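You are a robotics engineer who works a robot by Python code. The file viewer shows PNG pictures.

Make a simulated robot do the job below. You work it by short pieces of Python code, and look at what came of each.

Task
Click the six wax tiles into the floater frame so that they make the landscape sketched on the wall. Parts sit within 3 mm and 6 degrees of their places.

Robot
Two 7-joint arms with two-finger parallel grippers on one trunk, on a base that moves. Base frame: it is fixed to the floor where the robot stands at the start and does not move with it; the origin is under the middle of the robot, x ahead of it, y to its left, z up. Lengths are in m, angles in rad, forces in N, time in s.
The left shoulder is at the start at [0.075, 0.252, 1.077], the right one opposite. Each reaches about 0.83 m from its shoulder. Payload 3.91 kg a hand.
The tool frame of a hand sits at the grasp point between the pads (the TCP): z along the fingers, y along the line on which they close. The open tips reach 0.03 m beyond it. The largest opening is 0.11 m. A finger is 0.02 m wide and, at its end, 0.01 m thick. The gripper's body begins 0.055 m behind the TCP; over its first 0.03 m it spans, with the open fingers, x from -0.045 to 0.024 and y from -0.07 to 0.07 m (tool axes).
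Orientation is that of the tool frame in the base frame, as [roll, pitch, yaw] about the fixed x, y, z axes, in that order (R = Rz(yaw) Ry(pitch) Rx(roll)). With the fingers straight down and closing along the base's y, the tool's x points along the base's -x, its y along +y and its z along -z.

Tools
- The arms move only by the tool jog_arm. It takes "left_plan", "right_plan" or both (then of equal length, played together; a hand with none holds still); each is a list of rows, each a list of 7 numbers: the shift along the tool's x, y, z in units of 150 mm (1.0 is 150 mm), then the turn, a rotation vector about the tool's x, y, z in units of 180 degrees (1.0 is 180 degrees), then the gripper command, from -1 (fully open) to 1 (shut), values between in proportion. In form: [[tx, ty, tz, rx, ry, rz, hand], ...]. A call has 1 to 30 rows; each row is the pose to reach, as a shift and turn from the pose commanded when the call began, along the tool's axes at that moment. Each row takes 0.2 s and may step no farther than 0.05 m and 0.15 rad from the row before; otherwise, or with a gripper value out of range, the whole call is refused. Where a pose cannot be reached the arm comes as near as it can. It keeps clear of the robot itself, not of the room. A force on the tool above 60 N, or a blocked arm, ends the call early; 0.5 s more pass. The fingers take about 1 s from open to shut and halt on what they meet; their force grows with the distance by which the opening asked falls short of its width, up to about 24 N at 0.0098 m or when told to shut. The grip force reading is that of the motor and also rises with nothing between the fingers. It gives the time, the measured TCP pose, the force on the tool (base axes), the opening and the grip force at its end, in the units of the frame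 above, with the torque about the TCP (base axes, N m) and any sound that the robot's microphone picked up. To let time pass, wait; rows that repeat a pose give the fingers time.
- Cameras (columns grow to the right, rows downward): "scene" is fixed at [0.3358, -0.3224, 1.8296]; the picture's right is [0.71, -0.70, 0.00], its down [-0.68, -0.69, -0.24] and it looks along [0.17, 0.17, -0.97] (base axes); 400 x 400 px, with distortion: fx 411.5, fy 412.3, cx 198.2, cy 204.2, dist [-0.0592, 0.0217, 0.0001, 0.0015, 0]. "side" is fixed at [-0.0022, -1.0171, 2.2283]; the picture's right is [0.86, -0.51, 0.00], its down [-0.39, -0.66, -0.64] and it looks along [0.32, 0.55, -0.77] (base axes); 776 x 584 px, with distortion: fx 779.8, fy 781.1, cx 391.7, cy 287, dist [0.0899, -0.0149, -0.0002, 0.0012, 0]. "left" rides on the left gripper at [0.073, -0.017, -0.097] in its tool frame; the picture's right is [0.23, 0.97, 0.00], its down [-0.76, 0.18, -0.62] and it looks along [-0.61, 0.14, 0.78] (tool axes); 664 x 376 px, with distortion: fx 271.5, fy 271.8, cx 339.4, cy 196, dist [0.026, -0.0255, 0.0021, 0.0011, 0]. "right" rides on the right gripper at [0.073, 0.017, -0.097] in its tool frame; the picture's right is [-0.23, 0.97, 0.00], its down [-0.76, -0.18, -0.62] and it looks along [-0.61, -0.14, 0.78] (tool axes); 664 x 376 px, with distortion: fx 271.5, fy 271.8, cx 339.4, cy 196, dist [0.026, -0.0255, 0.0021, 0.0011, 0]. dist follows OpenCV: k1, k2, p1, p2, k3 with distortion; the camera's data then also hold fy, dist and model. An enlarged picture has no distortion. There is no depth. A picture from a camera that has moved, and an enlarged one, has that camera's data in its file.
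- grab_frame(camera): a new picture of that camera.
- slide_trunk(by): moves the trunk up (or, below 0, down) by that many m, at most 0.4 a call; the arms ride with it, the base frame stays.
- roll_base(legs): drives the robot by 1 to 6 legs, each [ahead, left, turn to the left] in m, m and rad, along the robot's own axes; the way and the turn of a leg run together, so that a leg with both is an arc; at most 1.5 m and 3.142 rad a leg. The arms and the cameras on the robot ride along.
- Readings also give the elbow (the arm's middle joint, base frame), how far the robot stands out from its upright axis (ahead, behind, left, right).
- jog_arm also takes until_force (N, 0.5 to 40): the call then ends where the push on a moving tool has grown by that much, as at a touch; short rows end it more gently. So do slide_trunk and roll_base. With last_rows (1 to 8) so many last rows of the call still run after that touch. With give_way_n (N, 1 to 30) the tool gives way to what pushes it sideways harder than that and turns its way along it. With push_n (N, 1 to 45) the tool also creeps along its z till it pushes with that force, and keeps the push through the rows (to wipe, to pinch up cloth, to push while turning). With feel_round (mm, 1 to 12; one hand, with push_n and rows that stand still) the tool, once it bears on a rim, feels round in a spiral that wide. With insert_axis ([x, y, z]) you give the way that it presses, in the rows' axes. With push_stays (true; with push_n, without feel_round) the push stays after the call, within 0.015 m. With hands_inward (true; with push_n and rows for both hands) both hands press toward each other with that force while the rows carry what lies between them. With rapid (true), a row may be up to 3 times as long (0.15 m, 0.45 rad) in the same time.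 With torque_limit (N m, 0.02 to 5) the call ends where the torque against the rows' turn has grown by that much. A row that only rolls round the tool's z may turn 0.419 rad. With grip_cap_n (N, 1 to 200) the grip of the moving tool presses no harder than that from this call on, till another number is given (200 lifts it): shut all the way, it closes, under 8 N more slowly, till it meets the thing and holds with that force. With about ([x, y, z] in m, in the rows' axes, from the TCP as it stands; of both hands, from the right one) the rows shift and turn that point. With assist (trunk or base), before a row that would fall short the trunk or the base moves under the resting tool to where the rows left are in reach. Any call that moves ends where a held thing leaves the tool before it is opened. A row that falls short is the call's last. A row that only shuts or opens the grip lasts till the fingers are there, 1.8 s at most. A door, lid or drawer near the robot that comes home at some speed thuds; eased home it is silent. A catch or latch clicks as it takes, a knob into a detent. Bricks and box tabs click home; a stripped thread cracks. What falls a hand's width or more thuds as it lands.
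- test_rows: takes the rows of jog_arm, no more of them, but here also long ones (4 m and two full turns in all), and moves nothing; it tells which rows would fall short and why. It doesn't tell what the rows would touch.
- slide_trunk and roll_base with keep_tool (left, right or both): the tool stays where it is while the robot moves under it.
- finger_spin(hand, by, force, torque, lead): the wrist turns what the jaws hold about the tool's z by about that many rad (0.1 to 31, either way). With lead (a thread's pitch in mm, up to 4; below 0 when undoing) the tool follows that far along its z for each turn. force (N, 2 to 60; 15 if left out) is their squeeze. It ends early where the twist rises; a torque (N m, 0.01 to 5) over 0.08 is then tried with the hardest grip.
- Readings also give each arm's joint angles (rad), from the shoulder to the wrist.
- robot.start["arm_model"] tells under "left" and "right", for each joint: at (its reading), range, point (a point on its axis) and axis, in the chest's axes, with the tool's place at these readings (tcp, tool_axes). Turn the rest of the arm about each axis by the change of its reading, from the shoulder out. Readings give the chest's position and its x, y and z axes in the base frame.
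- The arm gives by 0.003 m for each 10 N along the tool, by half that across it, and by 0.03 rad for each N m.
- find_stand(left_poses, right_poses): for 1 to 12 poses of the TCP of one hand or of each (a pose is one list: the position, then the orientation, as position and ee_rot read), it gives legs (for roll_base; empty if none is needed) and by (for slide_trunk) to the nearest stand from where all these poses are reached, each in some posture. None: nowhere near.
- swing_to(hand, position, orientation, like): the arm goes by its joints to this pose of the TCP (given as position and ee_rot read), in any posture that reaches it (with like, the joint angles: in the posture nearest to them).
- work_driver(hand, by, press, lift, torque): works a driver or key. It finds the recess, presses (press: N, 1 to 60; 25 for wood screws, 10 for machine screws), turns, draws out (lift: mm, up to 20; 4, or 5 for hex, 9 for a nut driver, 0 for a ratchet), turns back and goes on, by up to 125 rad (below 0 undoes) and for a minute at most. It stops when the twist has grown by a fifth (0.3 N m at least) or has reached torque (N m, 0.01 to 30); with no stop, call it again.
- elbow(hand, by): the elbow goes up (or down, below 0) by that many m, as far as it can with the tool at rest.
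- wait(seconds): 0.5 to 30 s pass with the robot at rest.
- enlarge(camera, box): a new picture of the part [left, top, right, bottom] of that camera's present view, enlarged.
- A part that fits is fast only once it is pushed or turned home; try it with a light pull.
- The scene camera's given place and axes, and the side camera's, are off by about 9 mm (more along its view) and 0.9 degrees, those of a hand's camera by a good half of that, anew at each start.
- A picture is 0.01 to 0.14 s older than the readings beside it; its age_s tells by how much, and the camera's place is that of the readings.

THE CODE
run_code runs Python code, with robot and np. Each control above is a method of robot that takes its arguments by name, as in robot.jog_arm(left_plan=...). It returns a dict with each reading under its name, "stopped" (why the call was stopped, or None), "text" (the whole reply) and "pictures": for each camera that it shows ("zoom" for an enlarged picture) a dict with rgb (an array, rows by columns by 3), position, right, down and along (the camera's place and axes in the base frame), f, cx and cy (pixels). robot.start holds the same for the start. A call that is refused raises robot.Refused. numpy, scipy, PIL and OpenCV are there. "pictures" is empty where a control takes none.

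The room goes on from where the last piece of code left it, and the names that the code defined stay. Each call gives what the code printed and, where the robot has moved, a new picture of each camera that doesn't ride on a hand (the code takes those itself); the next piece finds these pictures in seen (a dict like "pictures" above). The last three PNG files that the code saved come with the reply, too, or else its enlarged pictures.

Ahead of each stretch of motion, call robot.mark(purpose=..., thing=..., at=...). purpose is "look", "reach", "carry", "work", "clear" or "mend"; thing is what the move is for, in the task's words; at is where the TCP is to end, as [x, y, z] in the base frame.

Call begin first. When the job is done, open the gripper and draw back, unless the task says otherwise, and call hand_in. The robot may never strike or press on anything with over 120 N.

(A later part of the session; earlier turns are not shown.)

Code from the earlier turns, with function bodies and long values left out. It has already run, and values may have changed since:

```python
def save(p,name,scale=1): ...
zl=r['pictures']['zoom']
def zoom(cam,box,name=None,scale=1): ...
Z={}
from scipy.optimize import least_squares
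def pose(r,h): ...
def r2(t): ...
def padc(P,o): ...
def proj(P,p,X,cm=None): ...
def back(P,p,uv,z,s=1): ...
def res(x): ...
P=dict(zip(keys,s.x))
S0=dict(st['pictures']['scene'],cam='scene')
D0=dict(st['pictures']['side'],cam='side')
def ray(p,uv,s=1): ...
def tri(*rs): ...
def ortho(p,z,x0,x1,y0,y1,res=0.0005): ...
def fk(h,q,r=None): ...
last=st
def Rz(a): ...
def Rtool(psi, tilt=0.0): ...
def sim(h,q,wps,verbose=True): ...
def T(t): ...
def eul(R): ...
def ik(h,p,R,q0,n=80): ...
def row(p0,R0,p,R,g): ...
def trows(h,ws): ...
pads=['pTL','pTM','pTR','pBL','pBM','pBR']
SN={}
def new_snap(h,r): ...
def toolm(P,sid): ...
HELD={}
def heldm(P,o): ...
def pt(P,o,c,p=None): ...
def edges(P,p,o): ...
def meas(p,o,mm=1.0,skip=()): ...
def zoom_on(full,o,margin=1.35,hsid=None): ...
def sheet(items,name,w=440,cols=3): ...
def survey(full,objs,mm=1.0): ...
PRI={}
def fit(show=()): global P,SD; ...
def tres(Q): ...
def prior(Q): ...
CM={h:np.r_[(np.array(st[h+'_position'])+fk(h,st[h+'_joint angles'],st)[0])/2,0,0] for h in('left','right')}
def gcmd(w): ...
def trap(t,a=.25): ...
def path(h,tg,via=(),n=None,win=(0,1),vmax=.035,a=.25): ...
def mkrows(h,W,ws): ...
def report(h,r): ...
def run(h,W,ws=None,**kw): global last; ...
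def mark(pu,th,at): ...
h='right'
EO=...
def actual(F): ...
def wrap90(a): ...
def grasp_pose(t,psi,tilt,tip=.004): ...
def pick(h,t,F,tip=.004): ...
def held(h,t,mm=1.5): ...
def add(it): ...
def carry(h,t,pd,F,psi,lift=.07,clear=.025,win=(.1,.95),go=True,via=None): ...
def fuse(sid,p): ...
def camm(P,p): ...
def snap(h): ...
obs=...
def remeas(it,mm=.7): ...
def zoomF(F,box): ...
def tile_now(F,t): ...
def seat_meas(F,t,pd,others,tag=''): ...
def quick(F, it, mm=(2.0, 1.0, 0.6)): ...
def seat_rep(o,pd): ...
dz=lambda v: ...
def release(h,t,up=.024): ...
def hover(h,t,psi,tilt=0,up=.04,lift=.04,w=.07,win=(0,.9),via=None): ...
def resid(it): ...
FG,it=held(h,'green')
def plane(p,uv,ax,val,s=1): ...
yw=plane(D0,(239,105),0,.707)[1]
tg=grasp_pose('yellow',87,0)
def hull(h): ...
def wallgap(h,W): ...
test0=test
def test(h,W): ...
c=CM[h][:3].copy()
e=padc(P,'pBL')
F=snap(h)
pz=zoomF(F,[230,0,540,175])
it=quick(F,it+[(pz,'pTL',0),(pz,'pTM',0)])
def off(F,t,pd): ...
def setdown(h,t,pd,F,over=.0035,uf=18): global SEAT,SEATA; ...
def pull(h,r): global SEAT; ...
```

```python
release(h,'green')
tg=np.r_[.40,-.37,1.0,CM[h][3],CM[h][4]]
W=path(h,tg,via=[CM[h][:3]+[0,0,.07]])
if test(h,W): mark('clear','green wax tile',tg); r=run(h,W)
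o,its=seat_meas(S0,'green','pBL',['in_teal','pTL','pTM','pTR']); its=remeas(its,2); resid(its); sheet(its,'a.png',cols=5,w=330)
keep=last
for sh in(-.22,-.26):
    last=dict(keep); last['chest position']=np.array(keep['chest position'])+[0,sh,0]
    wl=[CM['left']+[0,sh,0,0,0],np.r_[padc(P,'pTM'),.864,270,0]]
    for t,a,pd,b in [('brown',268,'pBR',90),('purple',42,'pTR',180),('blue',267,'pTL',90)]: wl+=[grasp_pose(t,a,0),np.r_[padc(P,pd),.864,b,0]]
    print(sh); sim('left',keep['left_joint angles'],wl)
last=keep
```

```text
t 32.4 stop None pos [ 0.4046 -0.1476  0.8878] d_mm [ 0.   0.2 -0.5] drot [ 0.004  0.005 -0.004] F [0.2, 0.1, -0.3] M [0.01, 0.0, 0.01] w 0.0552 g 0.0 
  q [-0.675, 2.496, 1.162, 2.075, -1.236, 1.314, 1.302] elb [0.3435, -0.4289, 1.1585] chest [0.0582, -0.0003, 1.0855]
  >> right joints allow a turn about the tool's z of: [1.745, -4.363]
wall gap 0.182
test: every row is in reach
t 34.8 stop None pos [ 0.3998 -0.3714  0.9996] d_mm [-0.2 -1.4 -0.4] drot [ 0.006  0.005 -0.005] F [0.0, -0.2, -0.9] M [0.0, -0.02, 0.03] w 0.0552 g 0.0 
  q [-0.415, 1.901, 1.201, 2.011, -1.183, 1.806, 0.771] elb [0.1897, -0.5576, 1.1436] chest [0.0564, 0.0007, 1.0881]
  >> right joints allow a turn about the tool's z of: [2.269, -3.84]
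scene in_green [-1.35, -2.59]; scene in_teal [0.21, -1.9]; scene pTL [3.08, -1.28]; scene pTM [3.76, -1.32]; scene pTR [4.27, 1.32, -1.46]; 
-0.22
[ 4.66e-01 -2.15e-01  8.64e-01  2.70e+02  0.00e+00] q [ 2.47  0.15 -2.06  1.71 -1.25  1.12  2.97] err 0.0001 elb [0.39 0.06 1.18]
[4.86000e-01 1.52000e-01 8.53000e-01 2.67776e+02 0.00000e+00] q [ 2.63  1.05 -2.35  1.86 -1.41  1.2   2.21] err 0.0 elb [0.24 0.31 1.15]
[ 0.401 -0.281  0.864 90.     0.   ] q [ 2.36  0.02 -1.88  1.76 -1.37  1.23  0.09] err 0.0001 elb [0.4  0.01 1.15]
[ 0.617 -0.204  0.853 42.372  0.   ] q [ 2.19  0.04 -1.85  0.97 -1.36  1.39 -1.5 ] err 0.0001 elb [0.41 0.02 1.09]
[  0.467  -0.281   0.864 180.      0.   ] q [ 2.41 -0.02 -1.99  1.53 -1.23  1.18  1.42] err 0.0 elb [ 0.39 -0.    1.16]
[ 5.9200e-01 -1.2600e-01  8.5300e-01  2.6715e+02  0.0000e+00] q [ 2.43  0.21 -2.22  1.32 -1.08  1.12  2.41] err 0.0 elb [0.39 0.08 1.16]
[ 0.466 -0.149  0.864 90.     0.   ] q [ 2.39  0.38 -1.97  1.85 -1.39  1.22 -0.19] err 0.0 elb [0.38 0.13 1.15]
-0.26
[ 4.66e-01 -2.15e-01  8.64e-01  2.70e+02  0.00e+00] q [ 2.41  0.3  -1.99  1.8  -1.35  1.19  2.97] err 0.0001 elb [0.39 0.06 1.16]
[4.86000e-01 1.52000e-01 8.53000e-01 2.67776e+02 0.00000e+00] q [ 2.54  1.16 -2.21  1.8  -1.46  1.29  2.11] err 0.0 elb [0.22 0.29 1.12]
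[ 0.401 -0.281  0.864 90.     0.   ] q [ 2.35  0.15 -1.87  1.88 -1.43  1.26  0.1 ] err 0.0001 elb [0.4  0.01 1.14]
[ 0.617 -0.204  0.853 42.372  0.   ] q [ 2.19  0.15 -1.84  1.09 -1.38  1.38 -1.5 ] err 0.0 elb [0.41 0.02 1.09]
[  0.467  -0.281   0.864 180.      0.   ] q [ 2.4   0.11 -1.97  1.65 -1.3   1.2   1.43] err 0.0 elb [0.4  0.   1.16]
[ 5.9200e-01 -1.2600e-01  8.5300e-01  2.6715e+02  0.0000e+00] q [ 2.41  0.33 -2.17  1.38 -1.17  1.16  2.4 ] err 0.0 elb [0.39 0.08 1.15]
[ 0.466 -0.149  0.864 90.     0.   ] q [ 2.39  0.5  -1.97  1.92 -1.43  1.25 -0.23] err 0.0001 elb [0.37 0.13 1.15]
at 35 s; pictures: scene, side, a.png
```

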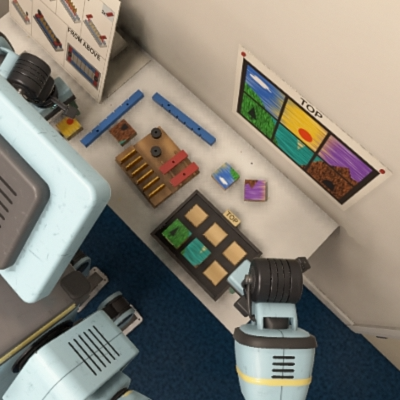

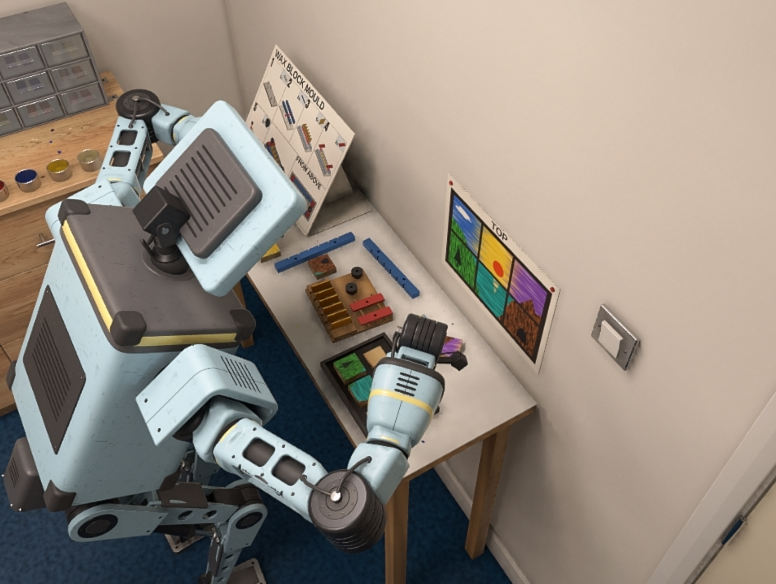

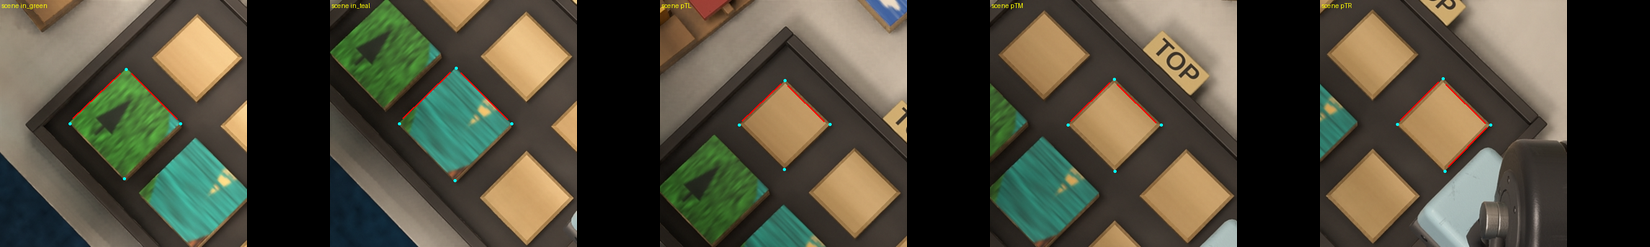

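```python
EP=[None]
def new_epoch():
    prev=EP[-1]; e='e%d'%len(EP); EP.append(e)
    for k in 'xyt': P[e+k]=P[prev+k] if prev else 0.; PRI[e+k]=(P[e+k],.004 if k!='t' else .02)
def epx(P,e,xy):
    if e is None: return xy
    c=np.array([P['fx'],P['fy']]); return c+r2(P[e+'t'])@(xy-c)+[P[e+'x'],P[e+'y']]
pt1=pt
def pt(P,o,c,p=None):
    X=pt1(P,o,c,p)
    if p is not None and p.get('ep') and (o in pads or o.startswith('in_') or o=='frame'): X[:2]=epx(P,p['ep'],X[:2])
    return X
zoom0=zoom
def zoom(cam,box,name=None,scale=1):
    p=zoom0(cam,box,name,scale); p['ep']=EP[-1]; return p
def padn(pd): return epx(P,EP[-1],padc(P,pd))
def fthn(): return P['fth']+(P[EP[-1]+'t'] if EP[-1] else 0)
def fit(show=(),free=None):
    global P,SD
    keys=[k for k in P if free is None or any(k.startswith(x) for x in free)]
    def res(x):
        Q=dict(P); Q.update(zip(keys,x)); cm={}; pc={}
        def gc(p):
            k=(p['cam'],p.get('sid'))
            if k not in cm: cm[k]=camm(Q,p)
            return cm[k]
        def gp(o,c,p):
            k=(o,c,p.get('hsid') if o in HELD else p.get('ep'))
            if k not in pc: pc[k]=pt(Q,o,c,p)
            return pc[k]
        r=[(proj(Q,Z[k],gp(o,c,Z[k]),gc(Z[k]))[0]-uv)/1.0 for k,o,c,uv in obs]
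        for p,o,a,b,q in EO:
            A,B=proj(Q,p,[gp(o,a,p),gp(o,b,p)],gc(p)); t=(B-A)/np.hypot(*(B-A)); r.append((q-A)@[-t[1],t[0]]/.6)
        r=np.concatenate(r); r=np.sign(r)*np.sqrt(4*np.log1p(r*r/4))
        pr=prior(Q)+[(Q['fl']-.010)/.002]+[Q[s+'_%d'%i]/(.0006 if i<3 else .0015) for s in SN for i in range(6)]+[(Q[k]-m)/s for k,(m,s) in PRI.items()]
        return np.r_[r,pr]
    s=least_squares(res,[P[k] for k in keys],x_scale=0.01,max_nfev=10,ftol=1e-3)
    P.update(zip(keys,s.x))
    e=s.fun[2*len(obs):2*len(obs)+2*len(EO)]; print('edges',len(EO),'rms',(e.std()*.6).round(2),'out',(np.abs(e)>2.5).sum())
    print(' | '.join('%s %.4f'%(k,P[k]) for k in keys if any(k==x or (x.endswith('*') and k.startswith(x[:-1])) for x in show)))
def remeas(it,mm=.7):
    out=[]
    for p,o,_ in it:
        if o in pads and mm>.9:   # wide search: take the edge against the dark floor
            q=dict(p); q['rgb']=np.minimum(p['rgb'][...,:1],95).repeat(3,2); es=[(p,)+e[1:] for e in meas(q,o,mm)]
        else: es=meas(p,o,mm)
        out.append((p,o,es))
    return out
def settle(it,ks,mm=(2.5,1.2,.7),sig=.002):
    for m in mm:
        it=remeas(it,m); E=[e for x in it for e in x[2] if e[1] not in HELD]
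        if not E: continue
        x0=np.array([P[k] for k in ks])
        def res(x):
            Q=dict(P); Q.update(zip(ks,x0+x)); r=[]
            for p,o,a,b,q in E:
                A,B=proj(Q,p,[pt(Q,o,a,p),pt(Q,o,b,p)]); t=(B-A)/np.hypot(*(B-A)); r.append((q-A)@[-t[1],t[0]])
            return np.r_[np.concatenate(r),x/sig]
        s=least_squares(res,x0*0,x_scale=.001,loss='soft_l1'); P.update(zip(ks,x0+s.x))
    return remeas(it,.6)
def quick(F,it,mm=(2.5,1.2,.7)): return settle(it,[F['sid']+'_%d'%i for i in range(3)],mm)
new_epoch(); e=EP[-1]
for x in its: x[0]['ep']=e
its=settle(its,[e+k for k in 'xyt'],sig=.01); add(its)
h='left'; F=snap(h); save(F,'b.png',1.5); it=quick(F,survey(F,['yellow'])); add(it)
fit([e+'*','yellow*',F['sid']+'_*','left*']); seat_rep('in_green','pBL'); seat_rep('in_teal','pBM'); sheet(it+its,'a.png',cols=6,w=280)
keep=last
last=dict(keep); sh=np.array([-.035,-.26,0]); last['chest position']=np.array(keep['chest position'])+sh
wl[0]=CM['left']+np.r_[sh,0,0]; sim('left',keep['left_joint angles'],wl); last=keep
tg=np.r_[padn('pTM')-sh[:2],.95,270.4,0]; W=path(h,tg,via=[CM[h][:3]+[0,0,.08]]); test(h,np.vstack([W[2::3],W[-1],W[-1]+dz(-.04),W[-1]+dz(-.09)]))
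```

```text
edges 176 rms 0.24 out 0
yellowx 0.3948 | yellowy 0.2697 | yellowt 3.0885 | left0 -0.0091 | left1 -0.0017 | left2 -0.0038 | left3 0.0107 | left4 0.0098 | left5 -0.0003 | e1x 0.0001 | e1y 0.0007 | e1t -0.0034 | s10_0 -0.0000 | s10_1 -0.0009 | s10_2 -0.0006 | s10_3 -0.0004 | s10_4 0.0001 | s10_5 0.0003
in_green off mm [0.15 0.11] deg -0.31 z mm 10.76
in_teal off mm [0.18 0.2 ] deg -0.11 z mm 10.84
[ 4.66e-01 -2.15e-01  8.64e-01  2.70e+02  0.00e+00] q [ 2.24  0.32 -1.79  1.66 -1.47  1.38  2.89] err 0.0 elb [0.36 0.07 1.11]
[4.86000e-01 1.52000e-01 8.53000e-01 2.67776e+02 0.00000e+00] q [ 2.28  1.11 -1.89  1.66 -1.52  1.39  2.06] err 0.0 elb [0.21 0.28 1.1 ]
[ 0.401 -0.281  0.864 90.     0.   ] q [ 2.21  0.18 -1.74  1.76 -1.51  1.4  -0.  ] err 0.0001 elb [0.37 0.02 1.1 ]
[ 0.617 -0.204  0.853 42.372  0.   ] q [ 2.12  0.06 -1.72  0.81 -1.47  1.46 -1.65] err 0.0001 elb [ 0.37 -0.02  1.07]
[  0.467  -0.281   0.864 180.      0.   ] q [ 2.23  0.13 -1.79  1.5  -1.44  1.38  1.35] err 0.0 elb [0.37 0.01 1.11]
[ 5.9200e-01 -1.2600e-01  8.5300e-01  2.6715e+02  0.0000e+00] q [ 2.22  0.33 -1.87  1.17 -1.38  1.36  2.33] err 0.0 elb [0.36 0.07 1.1 ]
[ 0.466 -0.149  0.864 90.     0.   ] q [ 2.23  0.51 -1.79  1.78 -1.5   1.39 -0.32] err 0.0001 elb [0.34 0.13 1.11]
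wall gap 0.139
test: every row is in reach
at 35 s; pictures: scene, side, b.png, a.png
```

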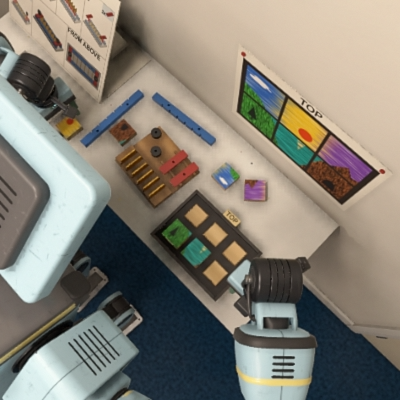

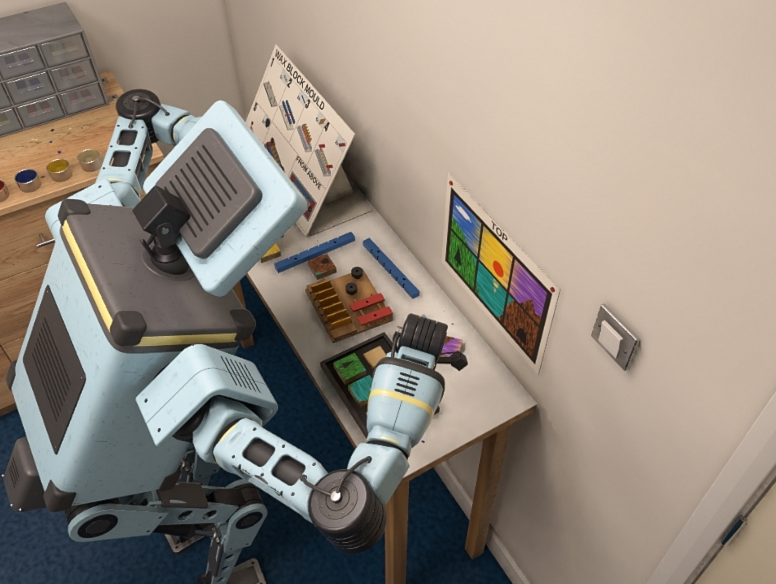

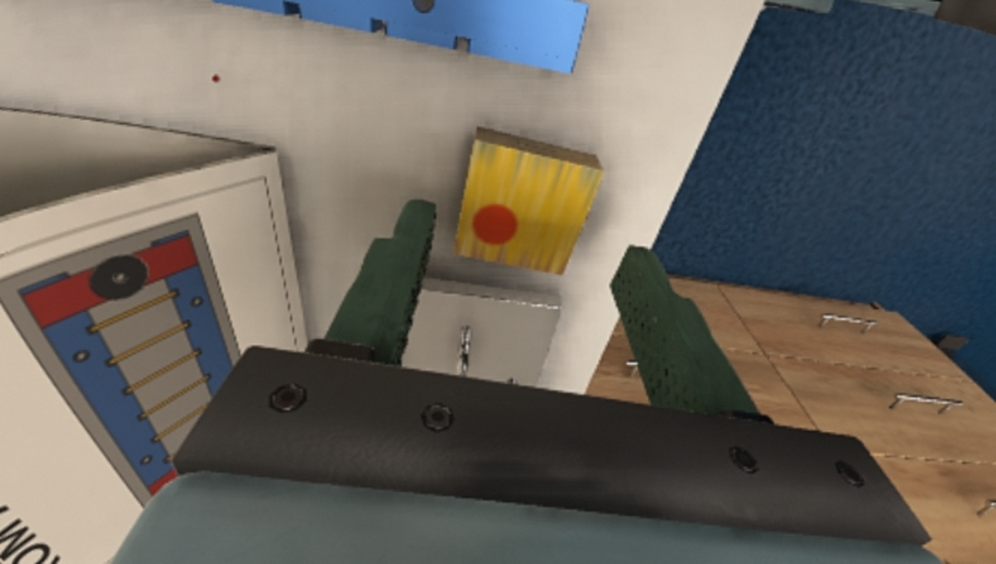

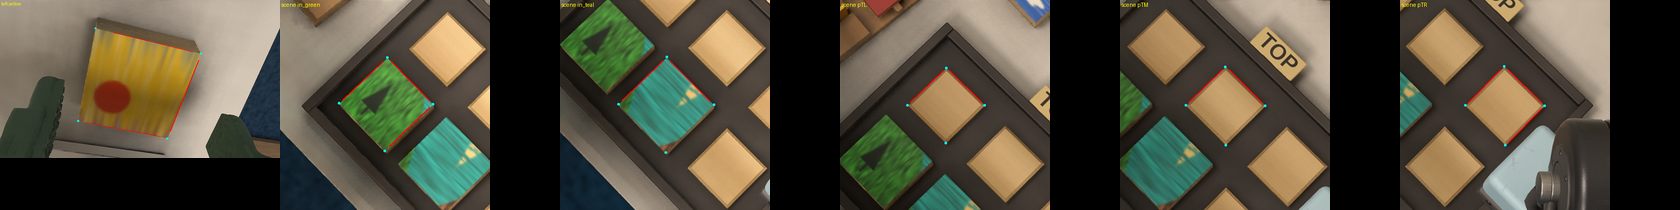

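```python
r=pick(h,'yellow',F)
FG,it=held(h,'yellow'); add(it); fit(['h_yellow*'],free=['h_yellow']); sheet(it,'a.png',cols=2,w=500)
assert .049<r['left_width']<.053
sh=np.array([-.03,-.27,0])
tg=np.r_[padn('pTM')-sh[:2],.95,270.2,0]; W=path(h,tg,via=[CM[h][:3]+[0,0,.1],CM[h][:3]+[0,0,.11]],win=(.1,1))
assert test(h,W)
mark('carry','yellow wax tile',tg); r=run(h,W); before=r
print(r['robot x, y, heading'],r['stands out'],r['chest axes'])
```

```text
t 37.1 stop None pos [0.396  0.2685 0.8514] d_mm [ 0.2 -0.7 -0.6] drot [-0.003  0.002 -0.003] F [0.2, 0.3, -0.1] M [0.02, -0.01, 0.05] w 0.0512 g 24.1 
  q [2.227, 1.107, -1.822, 2.272, -1.63, 1.419, -0.464] elb [0.2495, 0.537, 1.0916] chest [0.0564, 0.0007, 1.0881]
  >> left_mean force: [0.05, -0.21, 0.03]
  >> right_mean force: [-0.03, -0.16, 0.19]
  >> left joints allow a turn about the tool's z of: [2.443, -3.316]
edges 179 rms 0.25 out 0
h_yellow0 -0.0001 | h_yellow1 0.0000 | h_yellow2 -0.0003 | h_yellow3 -0.0005 | h_yellow4 0.0011 | h_yellow5 0.0029
wall gap 0.144
test: every row is in reach
t 43.4 stop None pos [0.4975 0.0568 0.9502] d_mm [0.9 0.8 0.2] drot [-0.002 -0.001 -0.   ] F [0.1, 0.5, 0.6] M [-0.01, 0.06, 0.04] w 0.0512 g 24.4 
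  q [2.484, 0.349, -1.848, 1.696, -1.244, 1.388, 2.843] elb [0.3776, 0.3379, 1.1859] chest [0.0564, 0.0007, 1.0884]
  >> left joints allow a turn about the tool's z of: [5.76, -0.175]
[-0.0002, 0.0028, 0.005] [0.552, 0.308, 0.406, 0.63] [[0.8547, 0.0, -0.5192], [0.0, 1.0, 0.0], [0.5192, 0.0, 0.8547]]
at 43 s; pictures: scene, side, a.png
```

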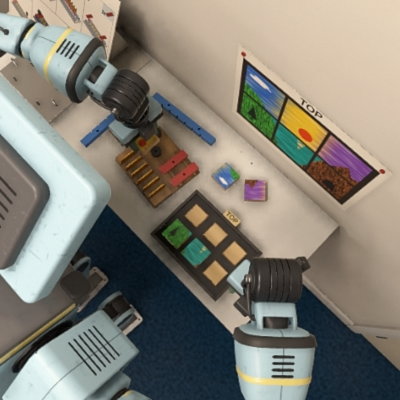

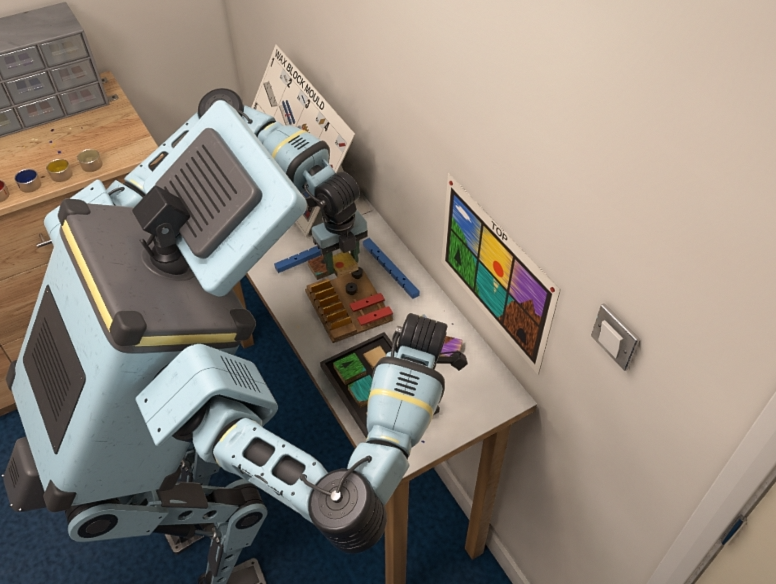

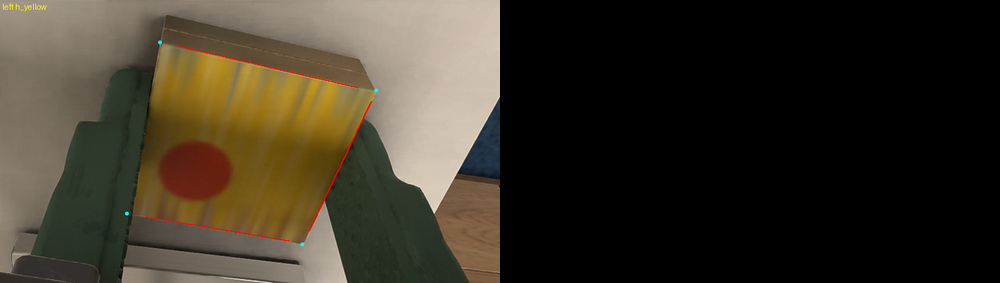

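```python
F=snap(h); it=quick(F,survey(F,['h_yellow','pTL','pTM','in_green','blue'])); sheet(it,'c.png',cols=5,w=330); itA=it
mark('carry','yellow wax tile',np.r_[padn('pTM'),.95])
r=robot.roll_base(legs=[[float(sh[0]),float(sh[1]),0.]]); last=r; print(r['text'])
F=snap(h); save(F,'b.png',1.5)
it=survey(F,['h_yellow','pTL','pTM','pTR','in_green','in_teal','blue','purple']); sheet(it,'a.png',cols=4,w=400)
```

```text
time: 46.6
left_position: [0.4679, -0.2129, 0.9501]
left_ee_rot: [3.141, 0.002, 1.574]
left_ft_force: [0.5, -0.2, -0.2]
left_moment: [-0.02, 0.02, -0.01]
left_width: 0.0512
left_grip_force: 23.9
left_joint angles: [2.482, 0.349, -1.848, 1.696, -1.244, 1.388, 2.84]
left_elbow: [0.3484, 0.0694, 1.1869]
right_position: [0.3719, -0.6407, 0.9996]
right_ee_rot: [-3.138, 0.18, -0.001]
right_ft_force: [-0.2, 0.3, 0.5]
right_moment: [0.01, -0.01, 0.0]
right_width: 0.0552
right_grip_force: 0.0
right_joint angles: [-0.415, 1.902, 1.199, 2.011, -1.185, 1.806, 0.773]
right_elbow: [0.1613, -0.8263, 1.1457]
trunk travel left (down, up): [-0.342, 0.173]
robot x, y, heading: [-0.0272, -0.2719, 0.005]
stands out: [0.552, 0.308, 0.406, 0.63]
chest position: [0.0274, -0.2691, 1.09]
chest axes: [[0.8547, 0.0013, -0.5191], [-0.0015, 1.0, 0.0001], [0.5191, 0.0007, 0.8547]]
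at 47 s; pictures: scene, side, c.png, b.png, a.png
```

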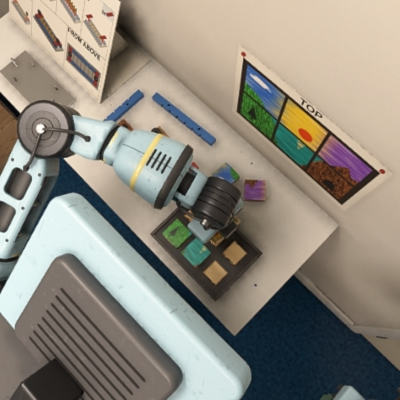

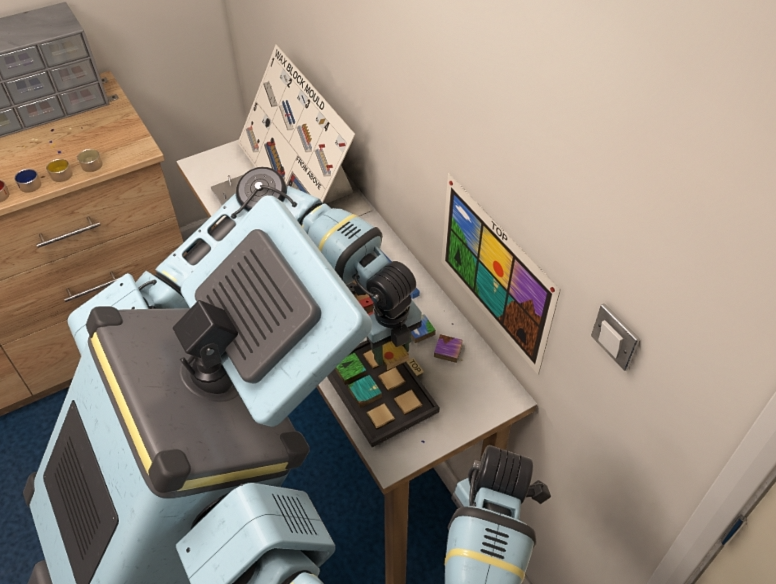

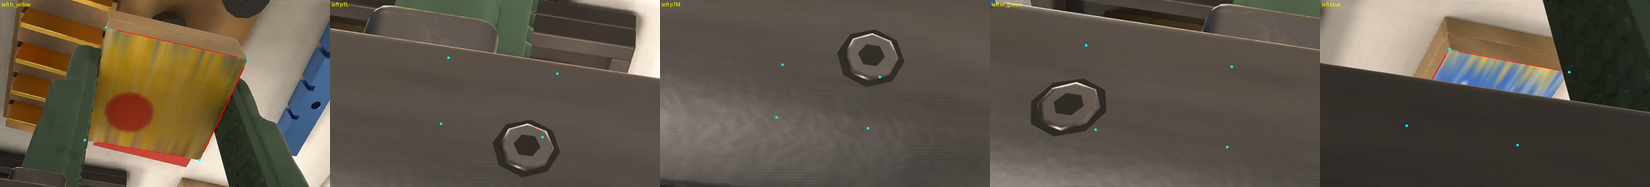

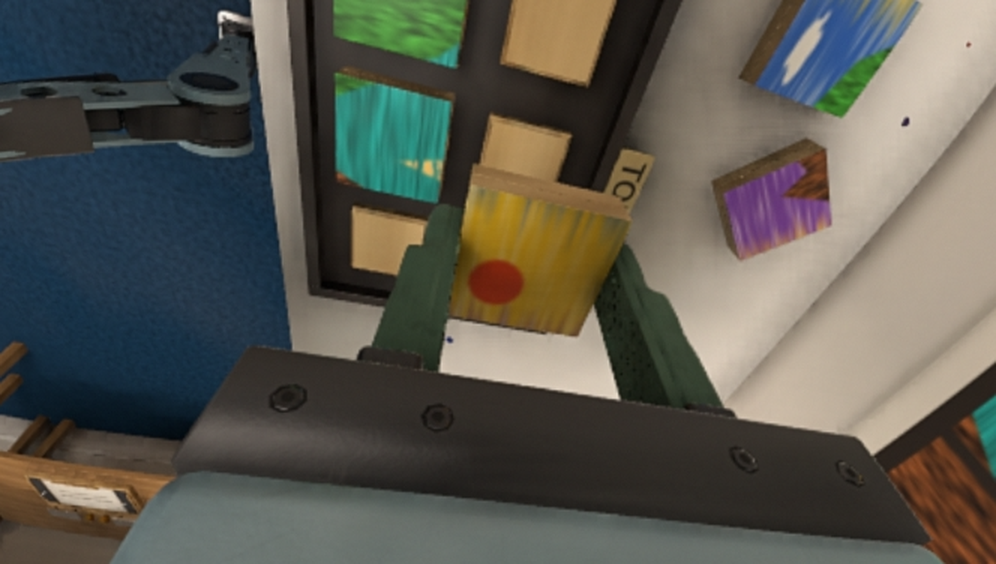

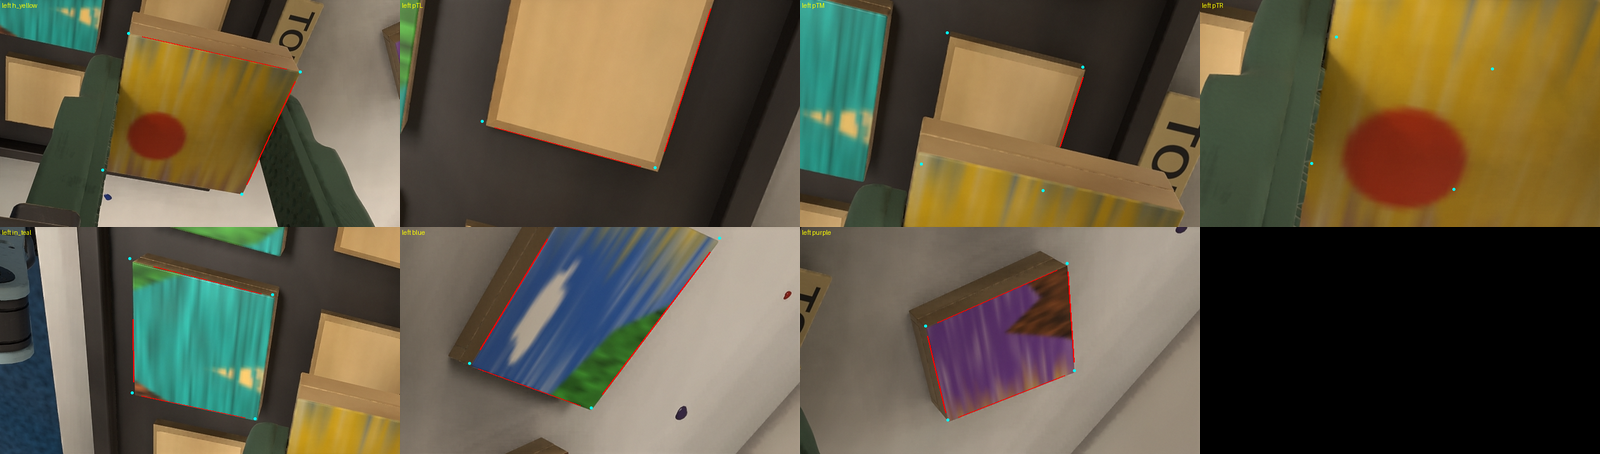

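```python
for hh in('left','right'):
    CM[hh][:3]+=np.array(last[hh+'_position'])-np.array(before[hh+'_position']); CM[hh][3]+=np.degrees(-.0015)
it=quick(F,[x for x in it if x[1]!='pTR']); add(it); fit([EP[-1]+'*','h_yellow*',F['sid']+'_*','left*','z0']); resid(it)
def off(F,t,pd):
    c,rv=tile_now(F,t); d=(c[:2]-padn(pd))*1e3; print('tile-pad mm',d.round(2),'bottom',round(c[2]-P['h']/2-P['z0'],4),'rot',(rv-[0,0,fthn()]).round(4)); return np.abs(d).max()<4 and np.abs(rv).max()<.03
def place_pose(h,t,pd,F,psi,clear=.025,k=.7):
    o='h_'+t; cc,Rt=heldm(P,o); c=CM[h].copy(); p,R,dr=actual(F)
    Rn=Rtool(psi,c[4]); u=(Rn@Rt)[:,0]; dpsi=np.degrees(fthn()-np.arctan2(u[1],u[0])); assert abs(dpsi)<8,dpsi
    psi+=dpsi; Rn=Rtool(psi,c[4]); g=np.r_[padn(pd),P['z0']+clear+P['h']/2]-Rn@cc
    return g,np.r_[g+k*(c[:3]-p),psi-np.degrees(dr[2])*k,c[4]]
def carry(h,t,pd,F,psi,lift=.07,win=(.08,1),via=None):
    g,tg=place_pose(h,t,pd,F,psi,k=.5); c=CM[h].copy()
    W=path(h,tg,via=via or [c[:3]+[0,0,lift],c[:3]+[0,0,lift],np.r_[tg[:2],c[2]+lift],np.r_[tg[:2],c[2]+lift]],win=win)
    print('n',len(W),'tg',tg.round(4)); assert test(h,W)
    mark('carry',t+' wax tile',g); return run(h,W)
def setdown(h,t,pd,F,over=.003,uf=16):
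    c,rv=tile_now(F,t); d=np.r_[padn(pd)-c[:2],P['z0']+.0108+P['h']/2-c[2]]; c0=CM[h].copy(); dpsi=np.degrees(fthn()-rv[2])
    global SEAT,SEATA
    SEAT=c0+np.r_[d,dpsi,0]; SEATA=toolm(P,F['sid'])[0]+d
    n=int(np.ceil((-d[2]+over)/.003)); W=[]
    for k in range(1,n+1):
        f=min(1,k/1.3); W.append(c0+np.r_[d[:2]*f,(d[2]-over)*k/n,dpsi*f,0])
    mark('work',t+' wax tile',SEATA); print('seat at',SEATA.round(4))
    return run(h,W,until_force=uf)
off(F,'yellow','pTM')
g,tg=place_pose(h,'yellow','pTM',F,270,k=1); W=path(h,tg,n=5,a=.35); assert test(h,W)
mark('carry','yellow wax tile',g); r=run(h,W)
F=snap(h); save(F,'b.png',1.5); pz=zoomF(F,[130,0,450,180])
it=quick(F,survey(F,['h_yellow','in_teal','pTR'])+[(pz,'pTL',0),(pz,'in_green',0)]); sheet(it,'a.png',cols=3,w=500); resid(it); off(F,'yellow','pTM')
```

```text
edges 197 rms 0.26 out 0
z0 0.8186 | left0 -0.0093 | left1 -0.0017 | left2 -0.0038 | left3 0.0110 | left4 0.0109 | left5 -0.0002 | e1x 0.0002 | e1y 0.0007 | e1t -0.0033 | h_yellow0 -0.0001 | h_yellow1 -0.0000 | h_yellow2 -0.0003 | h_yellow3 0.0010 | h_yellow4 -0.0022 | h_yellow5 0.0020 | s13_0 -0.0009 | s13_1 0.0005 | s13_2 0.0001 | s13_3 0.0006 | s13_4 -0.0009 | s13_5 0.0001
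left h_yellow [0.16, -0.14, -0.19]; left pTL [0.0, 0.15, 0.18]; left pTM [0.03, 0.04]; left in_teal [-0.07, -0.14, 0.91]; left blue [0.17, 0.15, 0.03]; left purple [0.04, -0.11, 0.18, -0.14]; 
tile-pad mm [-0.22  0.84] bottom 0.0989 rot [-0.0033 -0.002  -0.0021]
wall gap 0.174
test: every row is in reach
t 48.1 stop None pos [ 0.4683 -0.2126  0.8762] d_mm [1.  1.9 0.2] drot [-0.002 -0.001 -0.001] F [0.1, 0.1, 0.2] M [-0.02, -0.03, 0.01] w 0.0512 g 23.8 
  q [2.367, 0.332, -1.92, 1.709, -1.367, 1.278, 2.876] elb [0.362, 0.0662, 1.1485] chest [0.0274, -0.2693, 1.09]
  >> left joints allow a turn about the tool's z of: [5.76, -0.175]
left h_yellow [-0.73, 0.68, -0.59]; left in_teal [0.12, -0.03, 0.92]; left pTR [-0.15, 0.31]; left pTL [0.5, 0.35, -0.25]; left in_green [0.32]; 
tile-pad mm [ 0.69 -0.74] bottom 0.0243 rot [-0.0053 -0.     -0.0018]
at 48 s; pictures: scene, side, b.png, a.png
```

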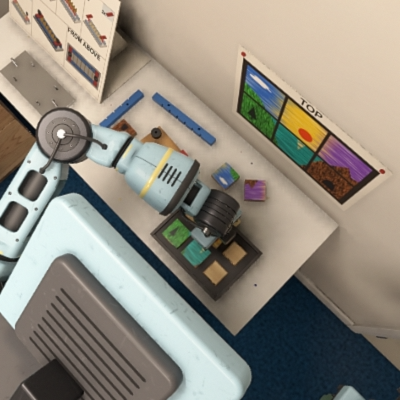

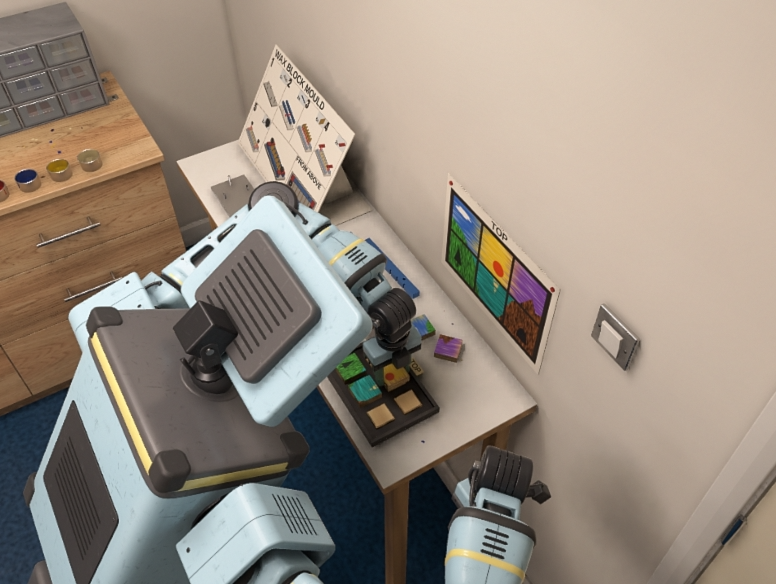

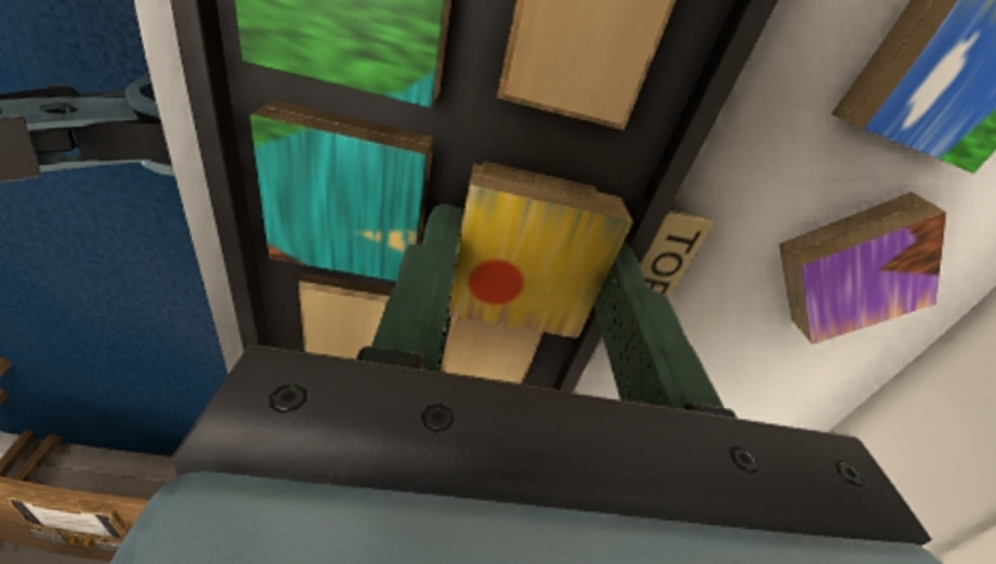

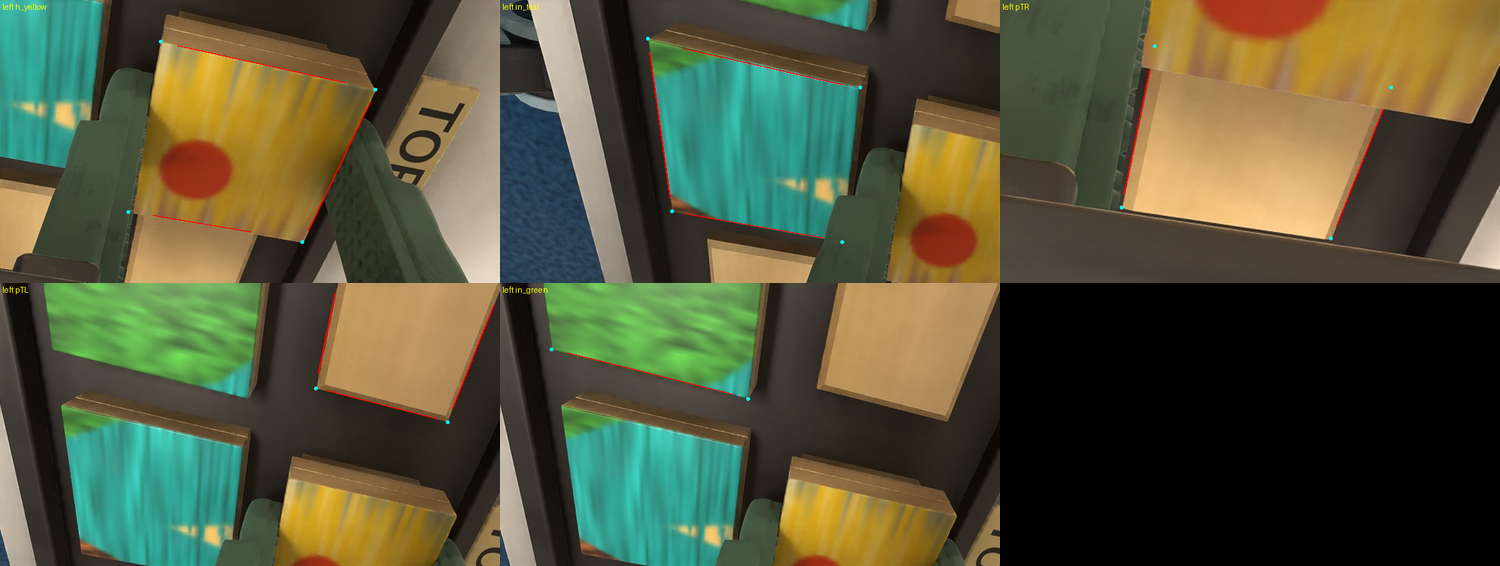

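```python
def click(h,t,pd,F,it):
    add(it); fit([EP[-1]+'*','h_'+t+'*',F['sid']+'_*'],free=[EP[-1],'h_'+t,F['sid']+'_','in_'])
    assert off(F,t,pd)
    r=setdown(h,t,pd,F); ok=r['stopped'] is None and 'snap' in r['text']
    if ok: r=pull(h,r)
    return ok,r
ok,r=click(h,'yellow','pTM',F,it)
save(robot.grab_frame(camera=h)['pictures'][h],'b.png',1.5)
```

```text
edges 209 rms 0.26 out 0
e1x 0.0002 | e1y 0.0007 | e1t -0.0031 | h_yellow0 -0.0000 | h_yellow1 0.0000 | h_yellow2 -0.0003 | h_yellow3 0.0008 | h_yellow4 -0.0016 | h_yellow5 0.0018 | s14_0 -0.0007 | s14_1 -0.0003 | s14_2 -0.0007 | s14_3 -0.0002 | s14_4 -0.0003 | s14_5 -0.0008
tile-pad mm [ 0.74 -0.65] bottom 0.0245 rot [-0.0049 -0.0005 -0.0026]
seat at [ 0.4667 -0.2133  0.8621]
t 49.5 stop None pos [ 0.4673 -0.2132  0.862 ] d_mm [0.8 0.7 2.7] drot [-0.001 -0.001 -0.004] F [0.6, 0.9, 5.6] M [0.11, 0.05, -0.04] w 0.0512 g 24.2 
  q [2.344, 0.328, -1.934, 1.71, -1.391, 1.26, 2.885] elb [0.3639, 0.0641, 1.1394] chest [0.0272, -0.2693, 1.0901]
  >> left joints allow a turn about the tool's z of: [5.76, -0.349]
  >> heard: snap
t 50.2 stop None pos [ 0.4672 -0.213   0.8621] d_mm [ 0.7  0.9 -1.2] drot [-0.001 -0.001 -0.004] F [-0.3, -0.2, -3.2] M [0.08, -0.11, -0.02] w 0.0512 g 23.9 
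  q [2.344, 0.33, -1.934, 1.712, -1.391, 1.26, 2.885] elb [0.3614, 0.0625, 1.1436] chest [0.0276, -0.2693, 1.0899]
  >> left joints allow a turn about the tool's z of: [5.76, -0.349]
at 50 s; pictures: scene, side, b.png
```

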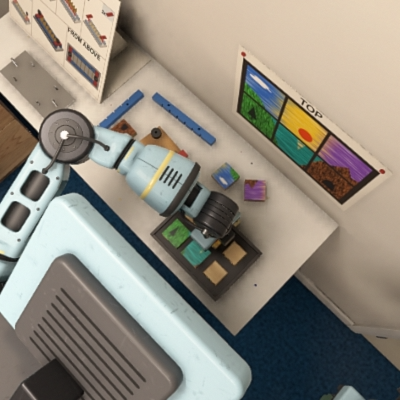

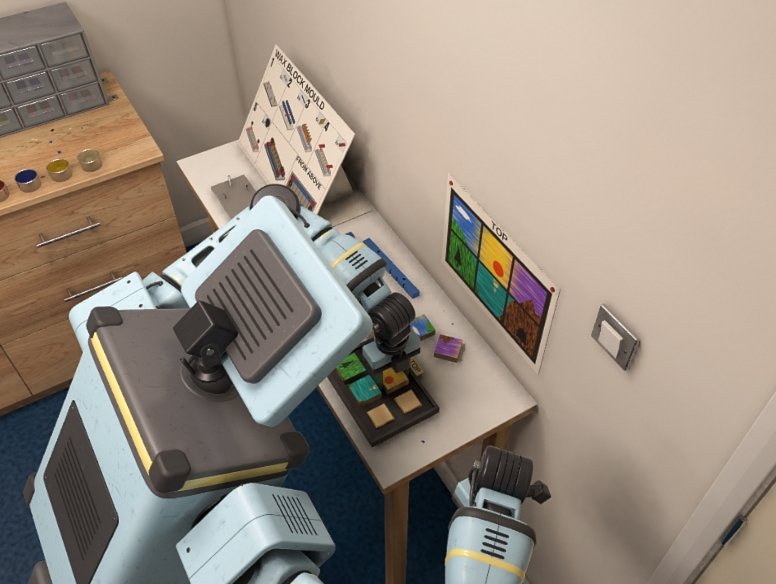

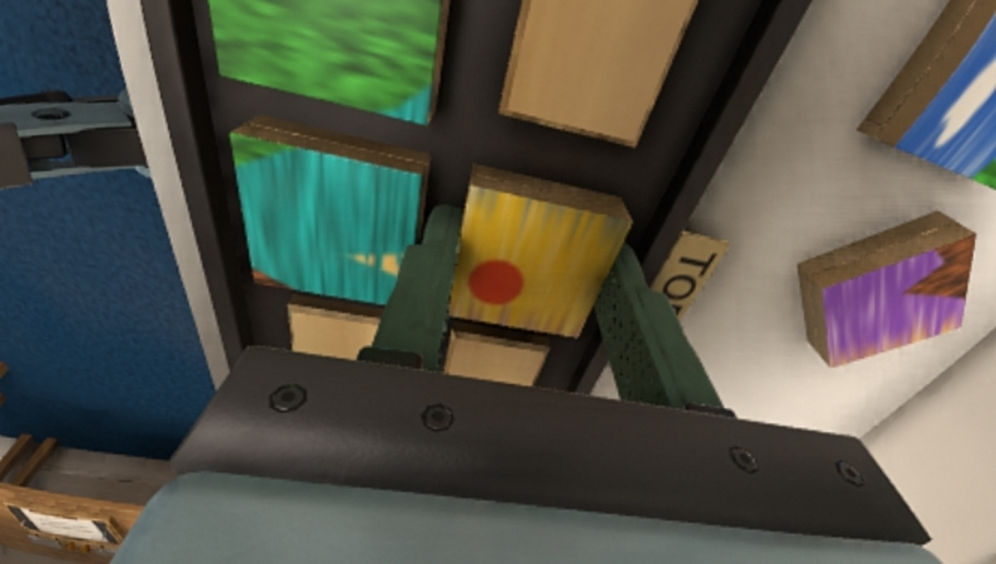

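```python
A=tri(ray(Z['S_b'],(812,806),3),ray(Z['L_b'],(138,212),2),ray(zl,(349,385))); B=tri(ray(Z['S_b'],(952,702),3),ray(Z['L_b'],(36,423),2),ray(zl,(434,360))); print(A,B)
assert max(A[0][2],B[0][2])<.885
release(h,'yellow')
tg=grasp_pose('brown',268,0)+dz(.04); via=[CM[h][:3]+[0,0,.09],tg[:3]+[0,0,.09]]
print(path(h,tg,via=via)[:,:3].round(3).tolist())
r=hover(h,'brown',268,via=via)
F=snap(h); save(F,'b.png',1.5); it=quick(F,survey(F,['brown'])); add(it)
def recheck(t,pd,others,side=()):
    new_epoch(); e=EP[-1]; o,its=seat_meas(S0,t,pd,others); its+=survey(D0,list(side))
    its=settle(its,[e+k for k in 'xyt'],sig=.01); add(its); return its
its=recheck('yellow','pTM',['in_teal','in_green','pTL','pTR','pBR'],['in_yellow','in_teal','pTR','pBR'])
fit([EP[-1]+'*','brown*',F['sid']+'_*'],free=[EP[-1],'in_','brown',F['sid']+'_']); seat_rep('in_yellow','pTM'); sheet(it+its,'a.png',cols=6,w=280)
```

```text
(array([0.4268, 0.0842, 0.8611]), [np.float64(0.0002), np.float64(0.0002), np.float64(0.0001)]) (array([0.4732, 0.0823, 0.8552]), [np.float64(0.0007), np.float64(0.0008), np.float64(0.0013)])
t 51.7 stop None pos [ 0.4671 -0.2118  0.885 ] d_mm [ 0.6  2.1 -0.6] drot [-0.001 -0.003 -0.004] F [-1.0, 0.5, 0.4] M [0.0, -0.02, -0.02] w 0.0554 g 0.0 
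  q [2.379, 0.34, -1.906, 1.721, -1.358, 1.297, 2.88] elb [0.3618, 0.0679, 1.1532] chest [0.0274, -0.2693, 1.09]
  >> left joints allow a turn about the tool's z of: [5.76, -0.175]
[[0.467, -0.214, 0.89], [0.467, -0.209, 0.902], [0.468, -0.195, 0.918], [0.469, -0.168, 0.933], [0.471, -0.135, 0.944], [0.473, -0.101, 0.951], [0.475, -0.066, 0.955], [0.477, -0.031, 0.957], [0.479, 0.004, 0.956], [0.48, 0.038, 0.953], [0.482, 0.073, 0.948], [0.484, 0.106, 0.939], [0.486, 0.134, 0.925], [0.486, 0.149, 0.909], [0.487, 0.153, 0.897], [0.487, 0.153, 0.893]]
wall gap 0.153
test: every row is in reach
t 55.2 stop None pos [0.4877 0.1546 0.8908] d_mm [ 1.   1.4 -1.8] drot [-0.006 -0.001  0.002] F [0.4, -0.4, 0.2] M [0.0, 0.02, 0.0] w 0.0705 g 0.0 
  q [2.45, 1.138, -2.004, 1.667, -1.44, 1.426, 2.023] elb [0.203, 0.2739, 1.1188] chest [0.0281, -0.2704, 1.0883]
  >> left joints allow a turn about the tool's z of: [4.887, -0.873]
edges 239 rms 0.26 out 0
brownx 0.4867 | browny 0.1532 | brownt 3.1027 | s15_0 0.0000 | s15_1 0.0008 | s15_2 -0.0001 | s15_3 0.0001 | s15_4 -0.0001 | s15_5 -0.0001 | e2x -0.0002 | e2y 0.0009 | e2t -0.0016
in_yellow off mm [ 0.17 -0.01] deg -0.21 z mm 10.31
at 55 s; pictures: scene, side, b.png, a.png
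```

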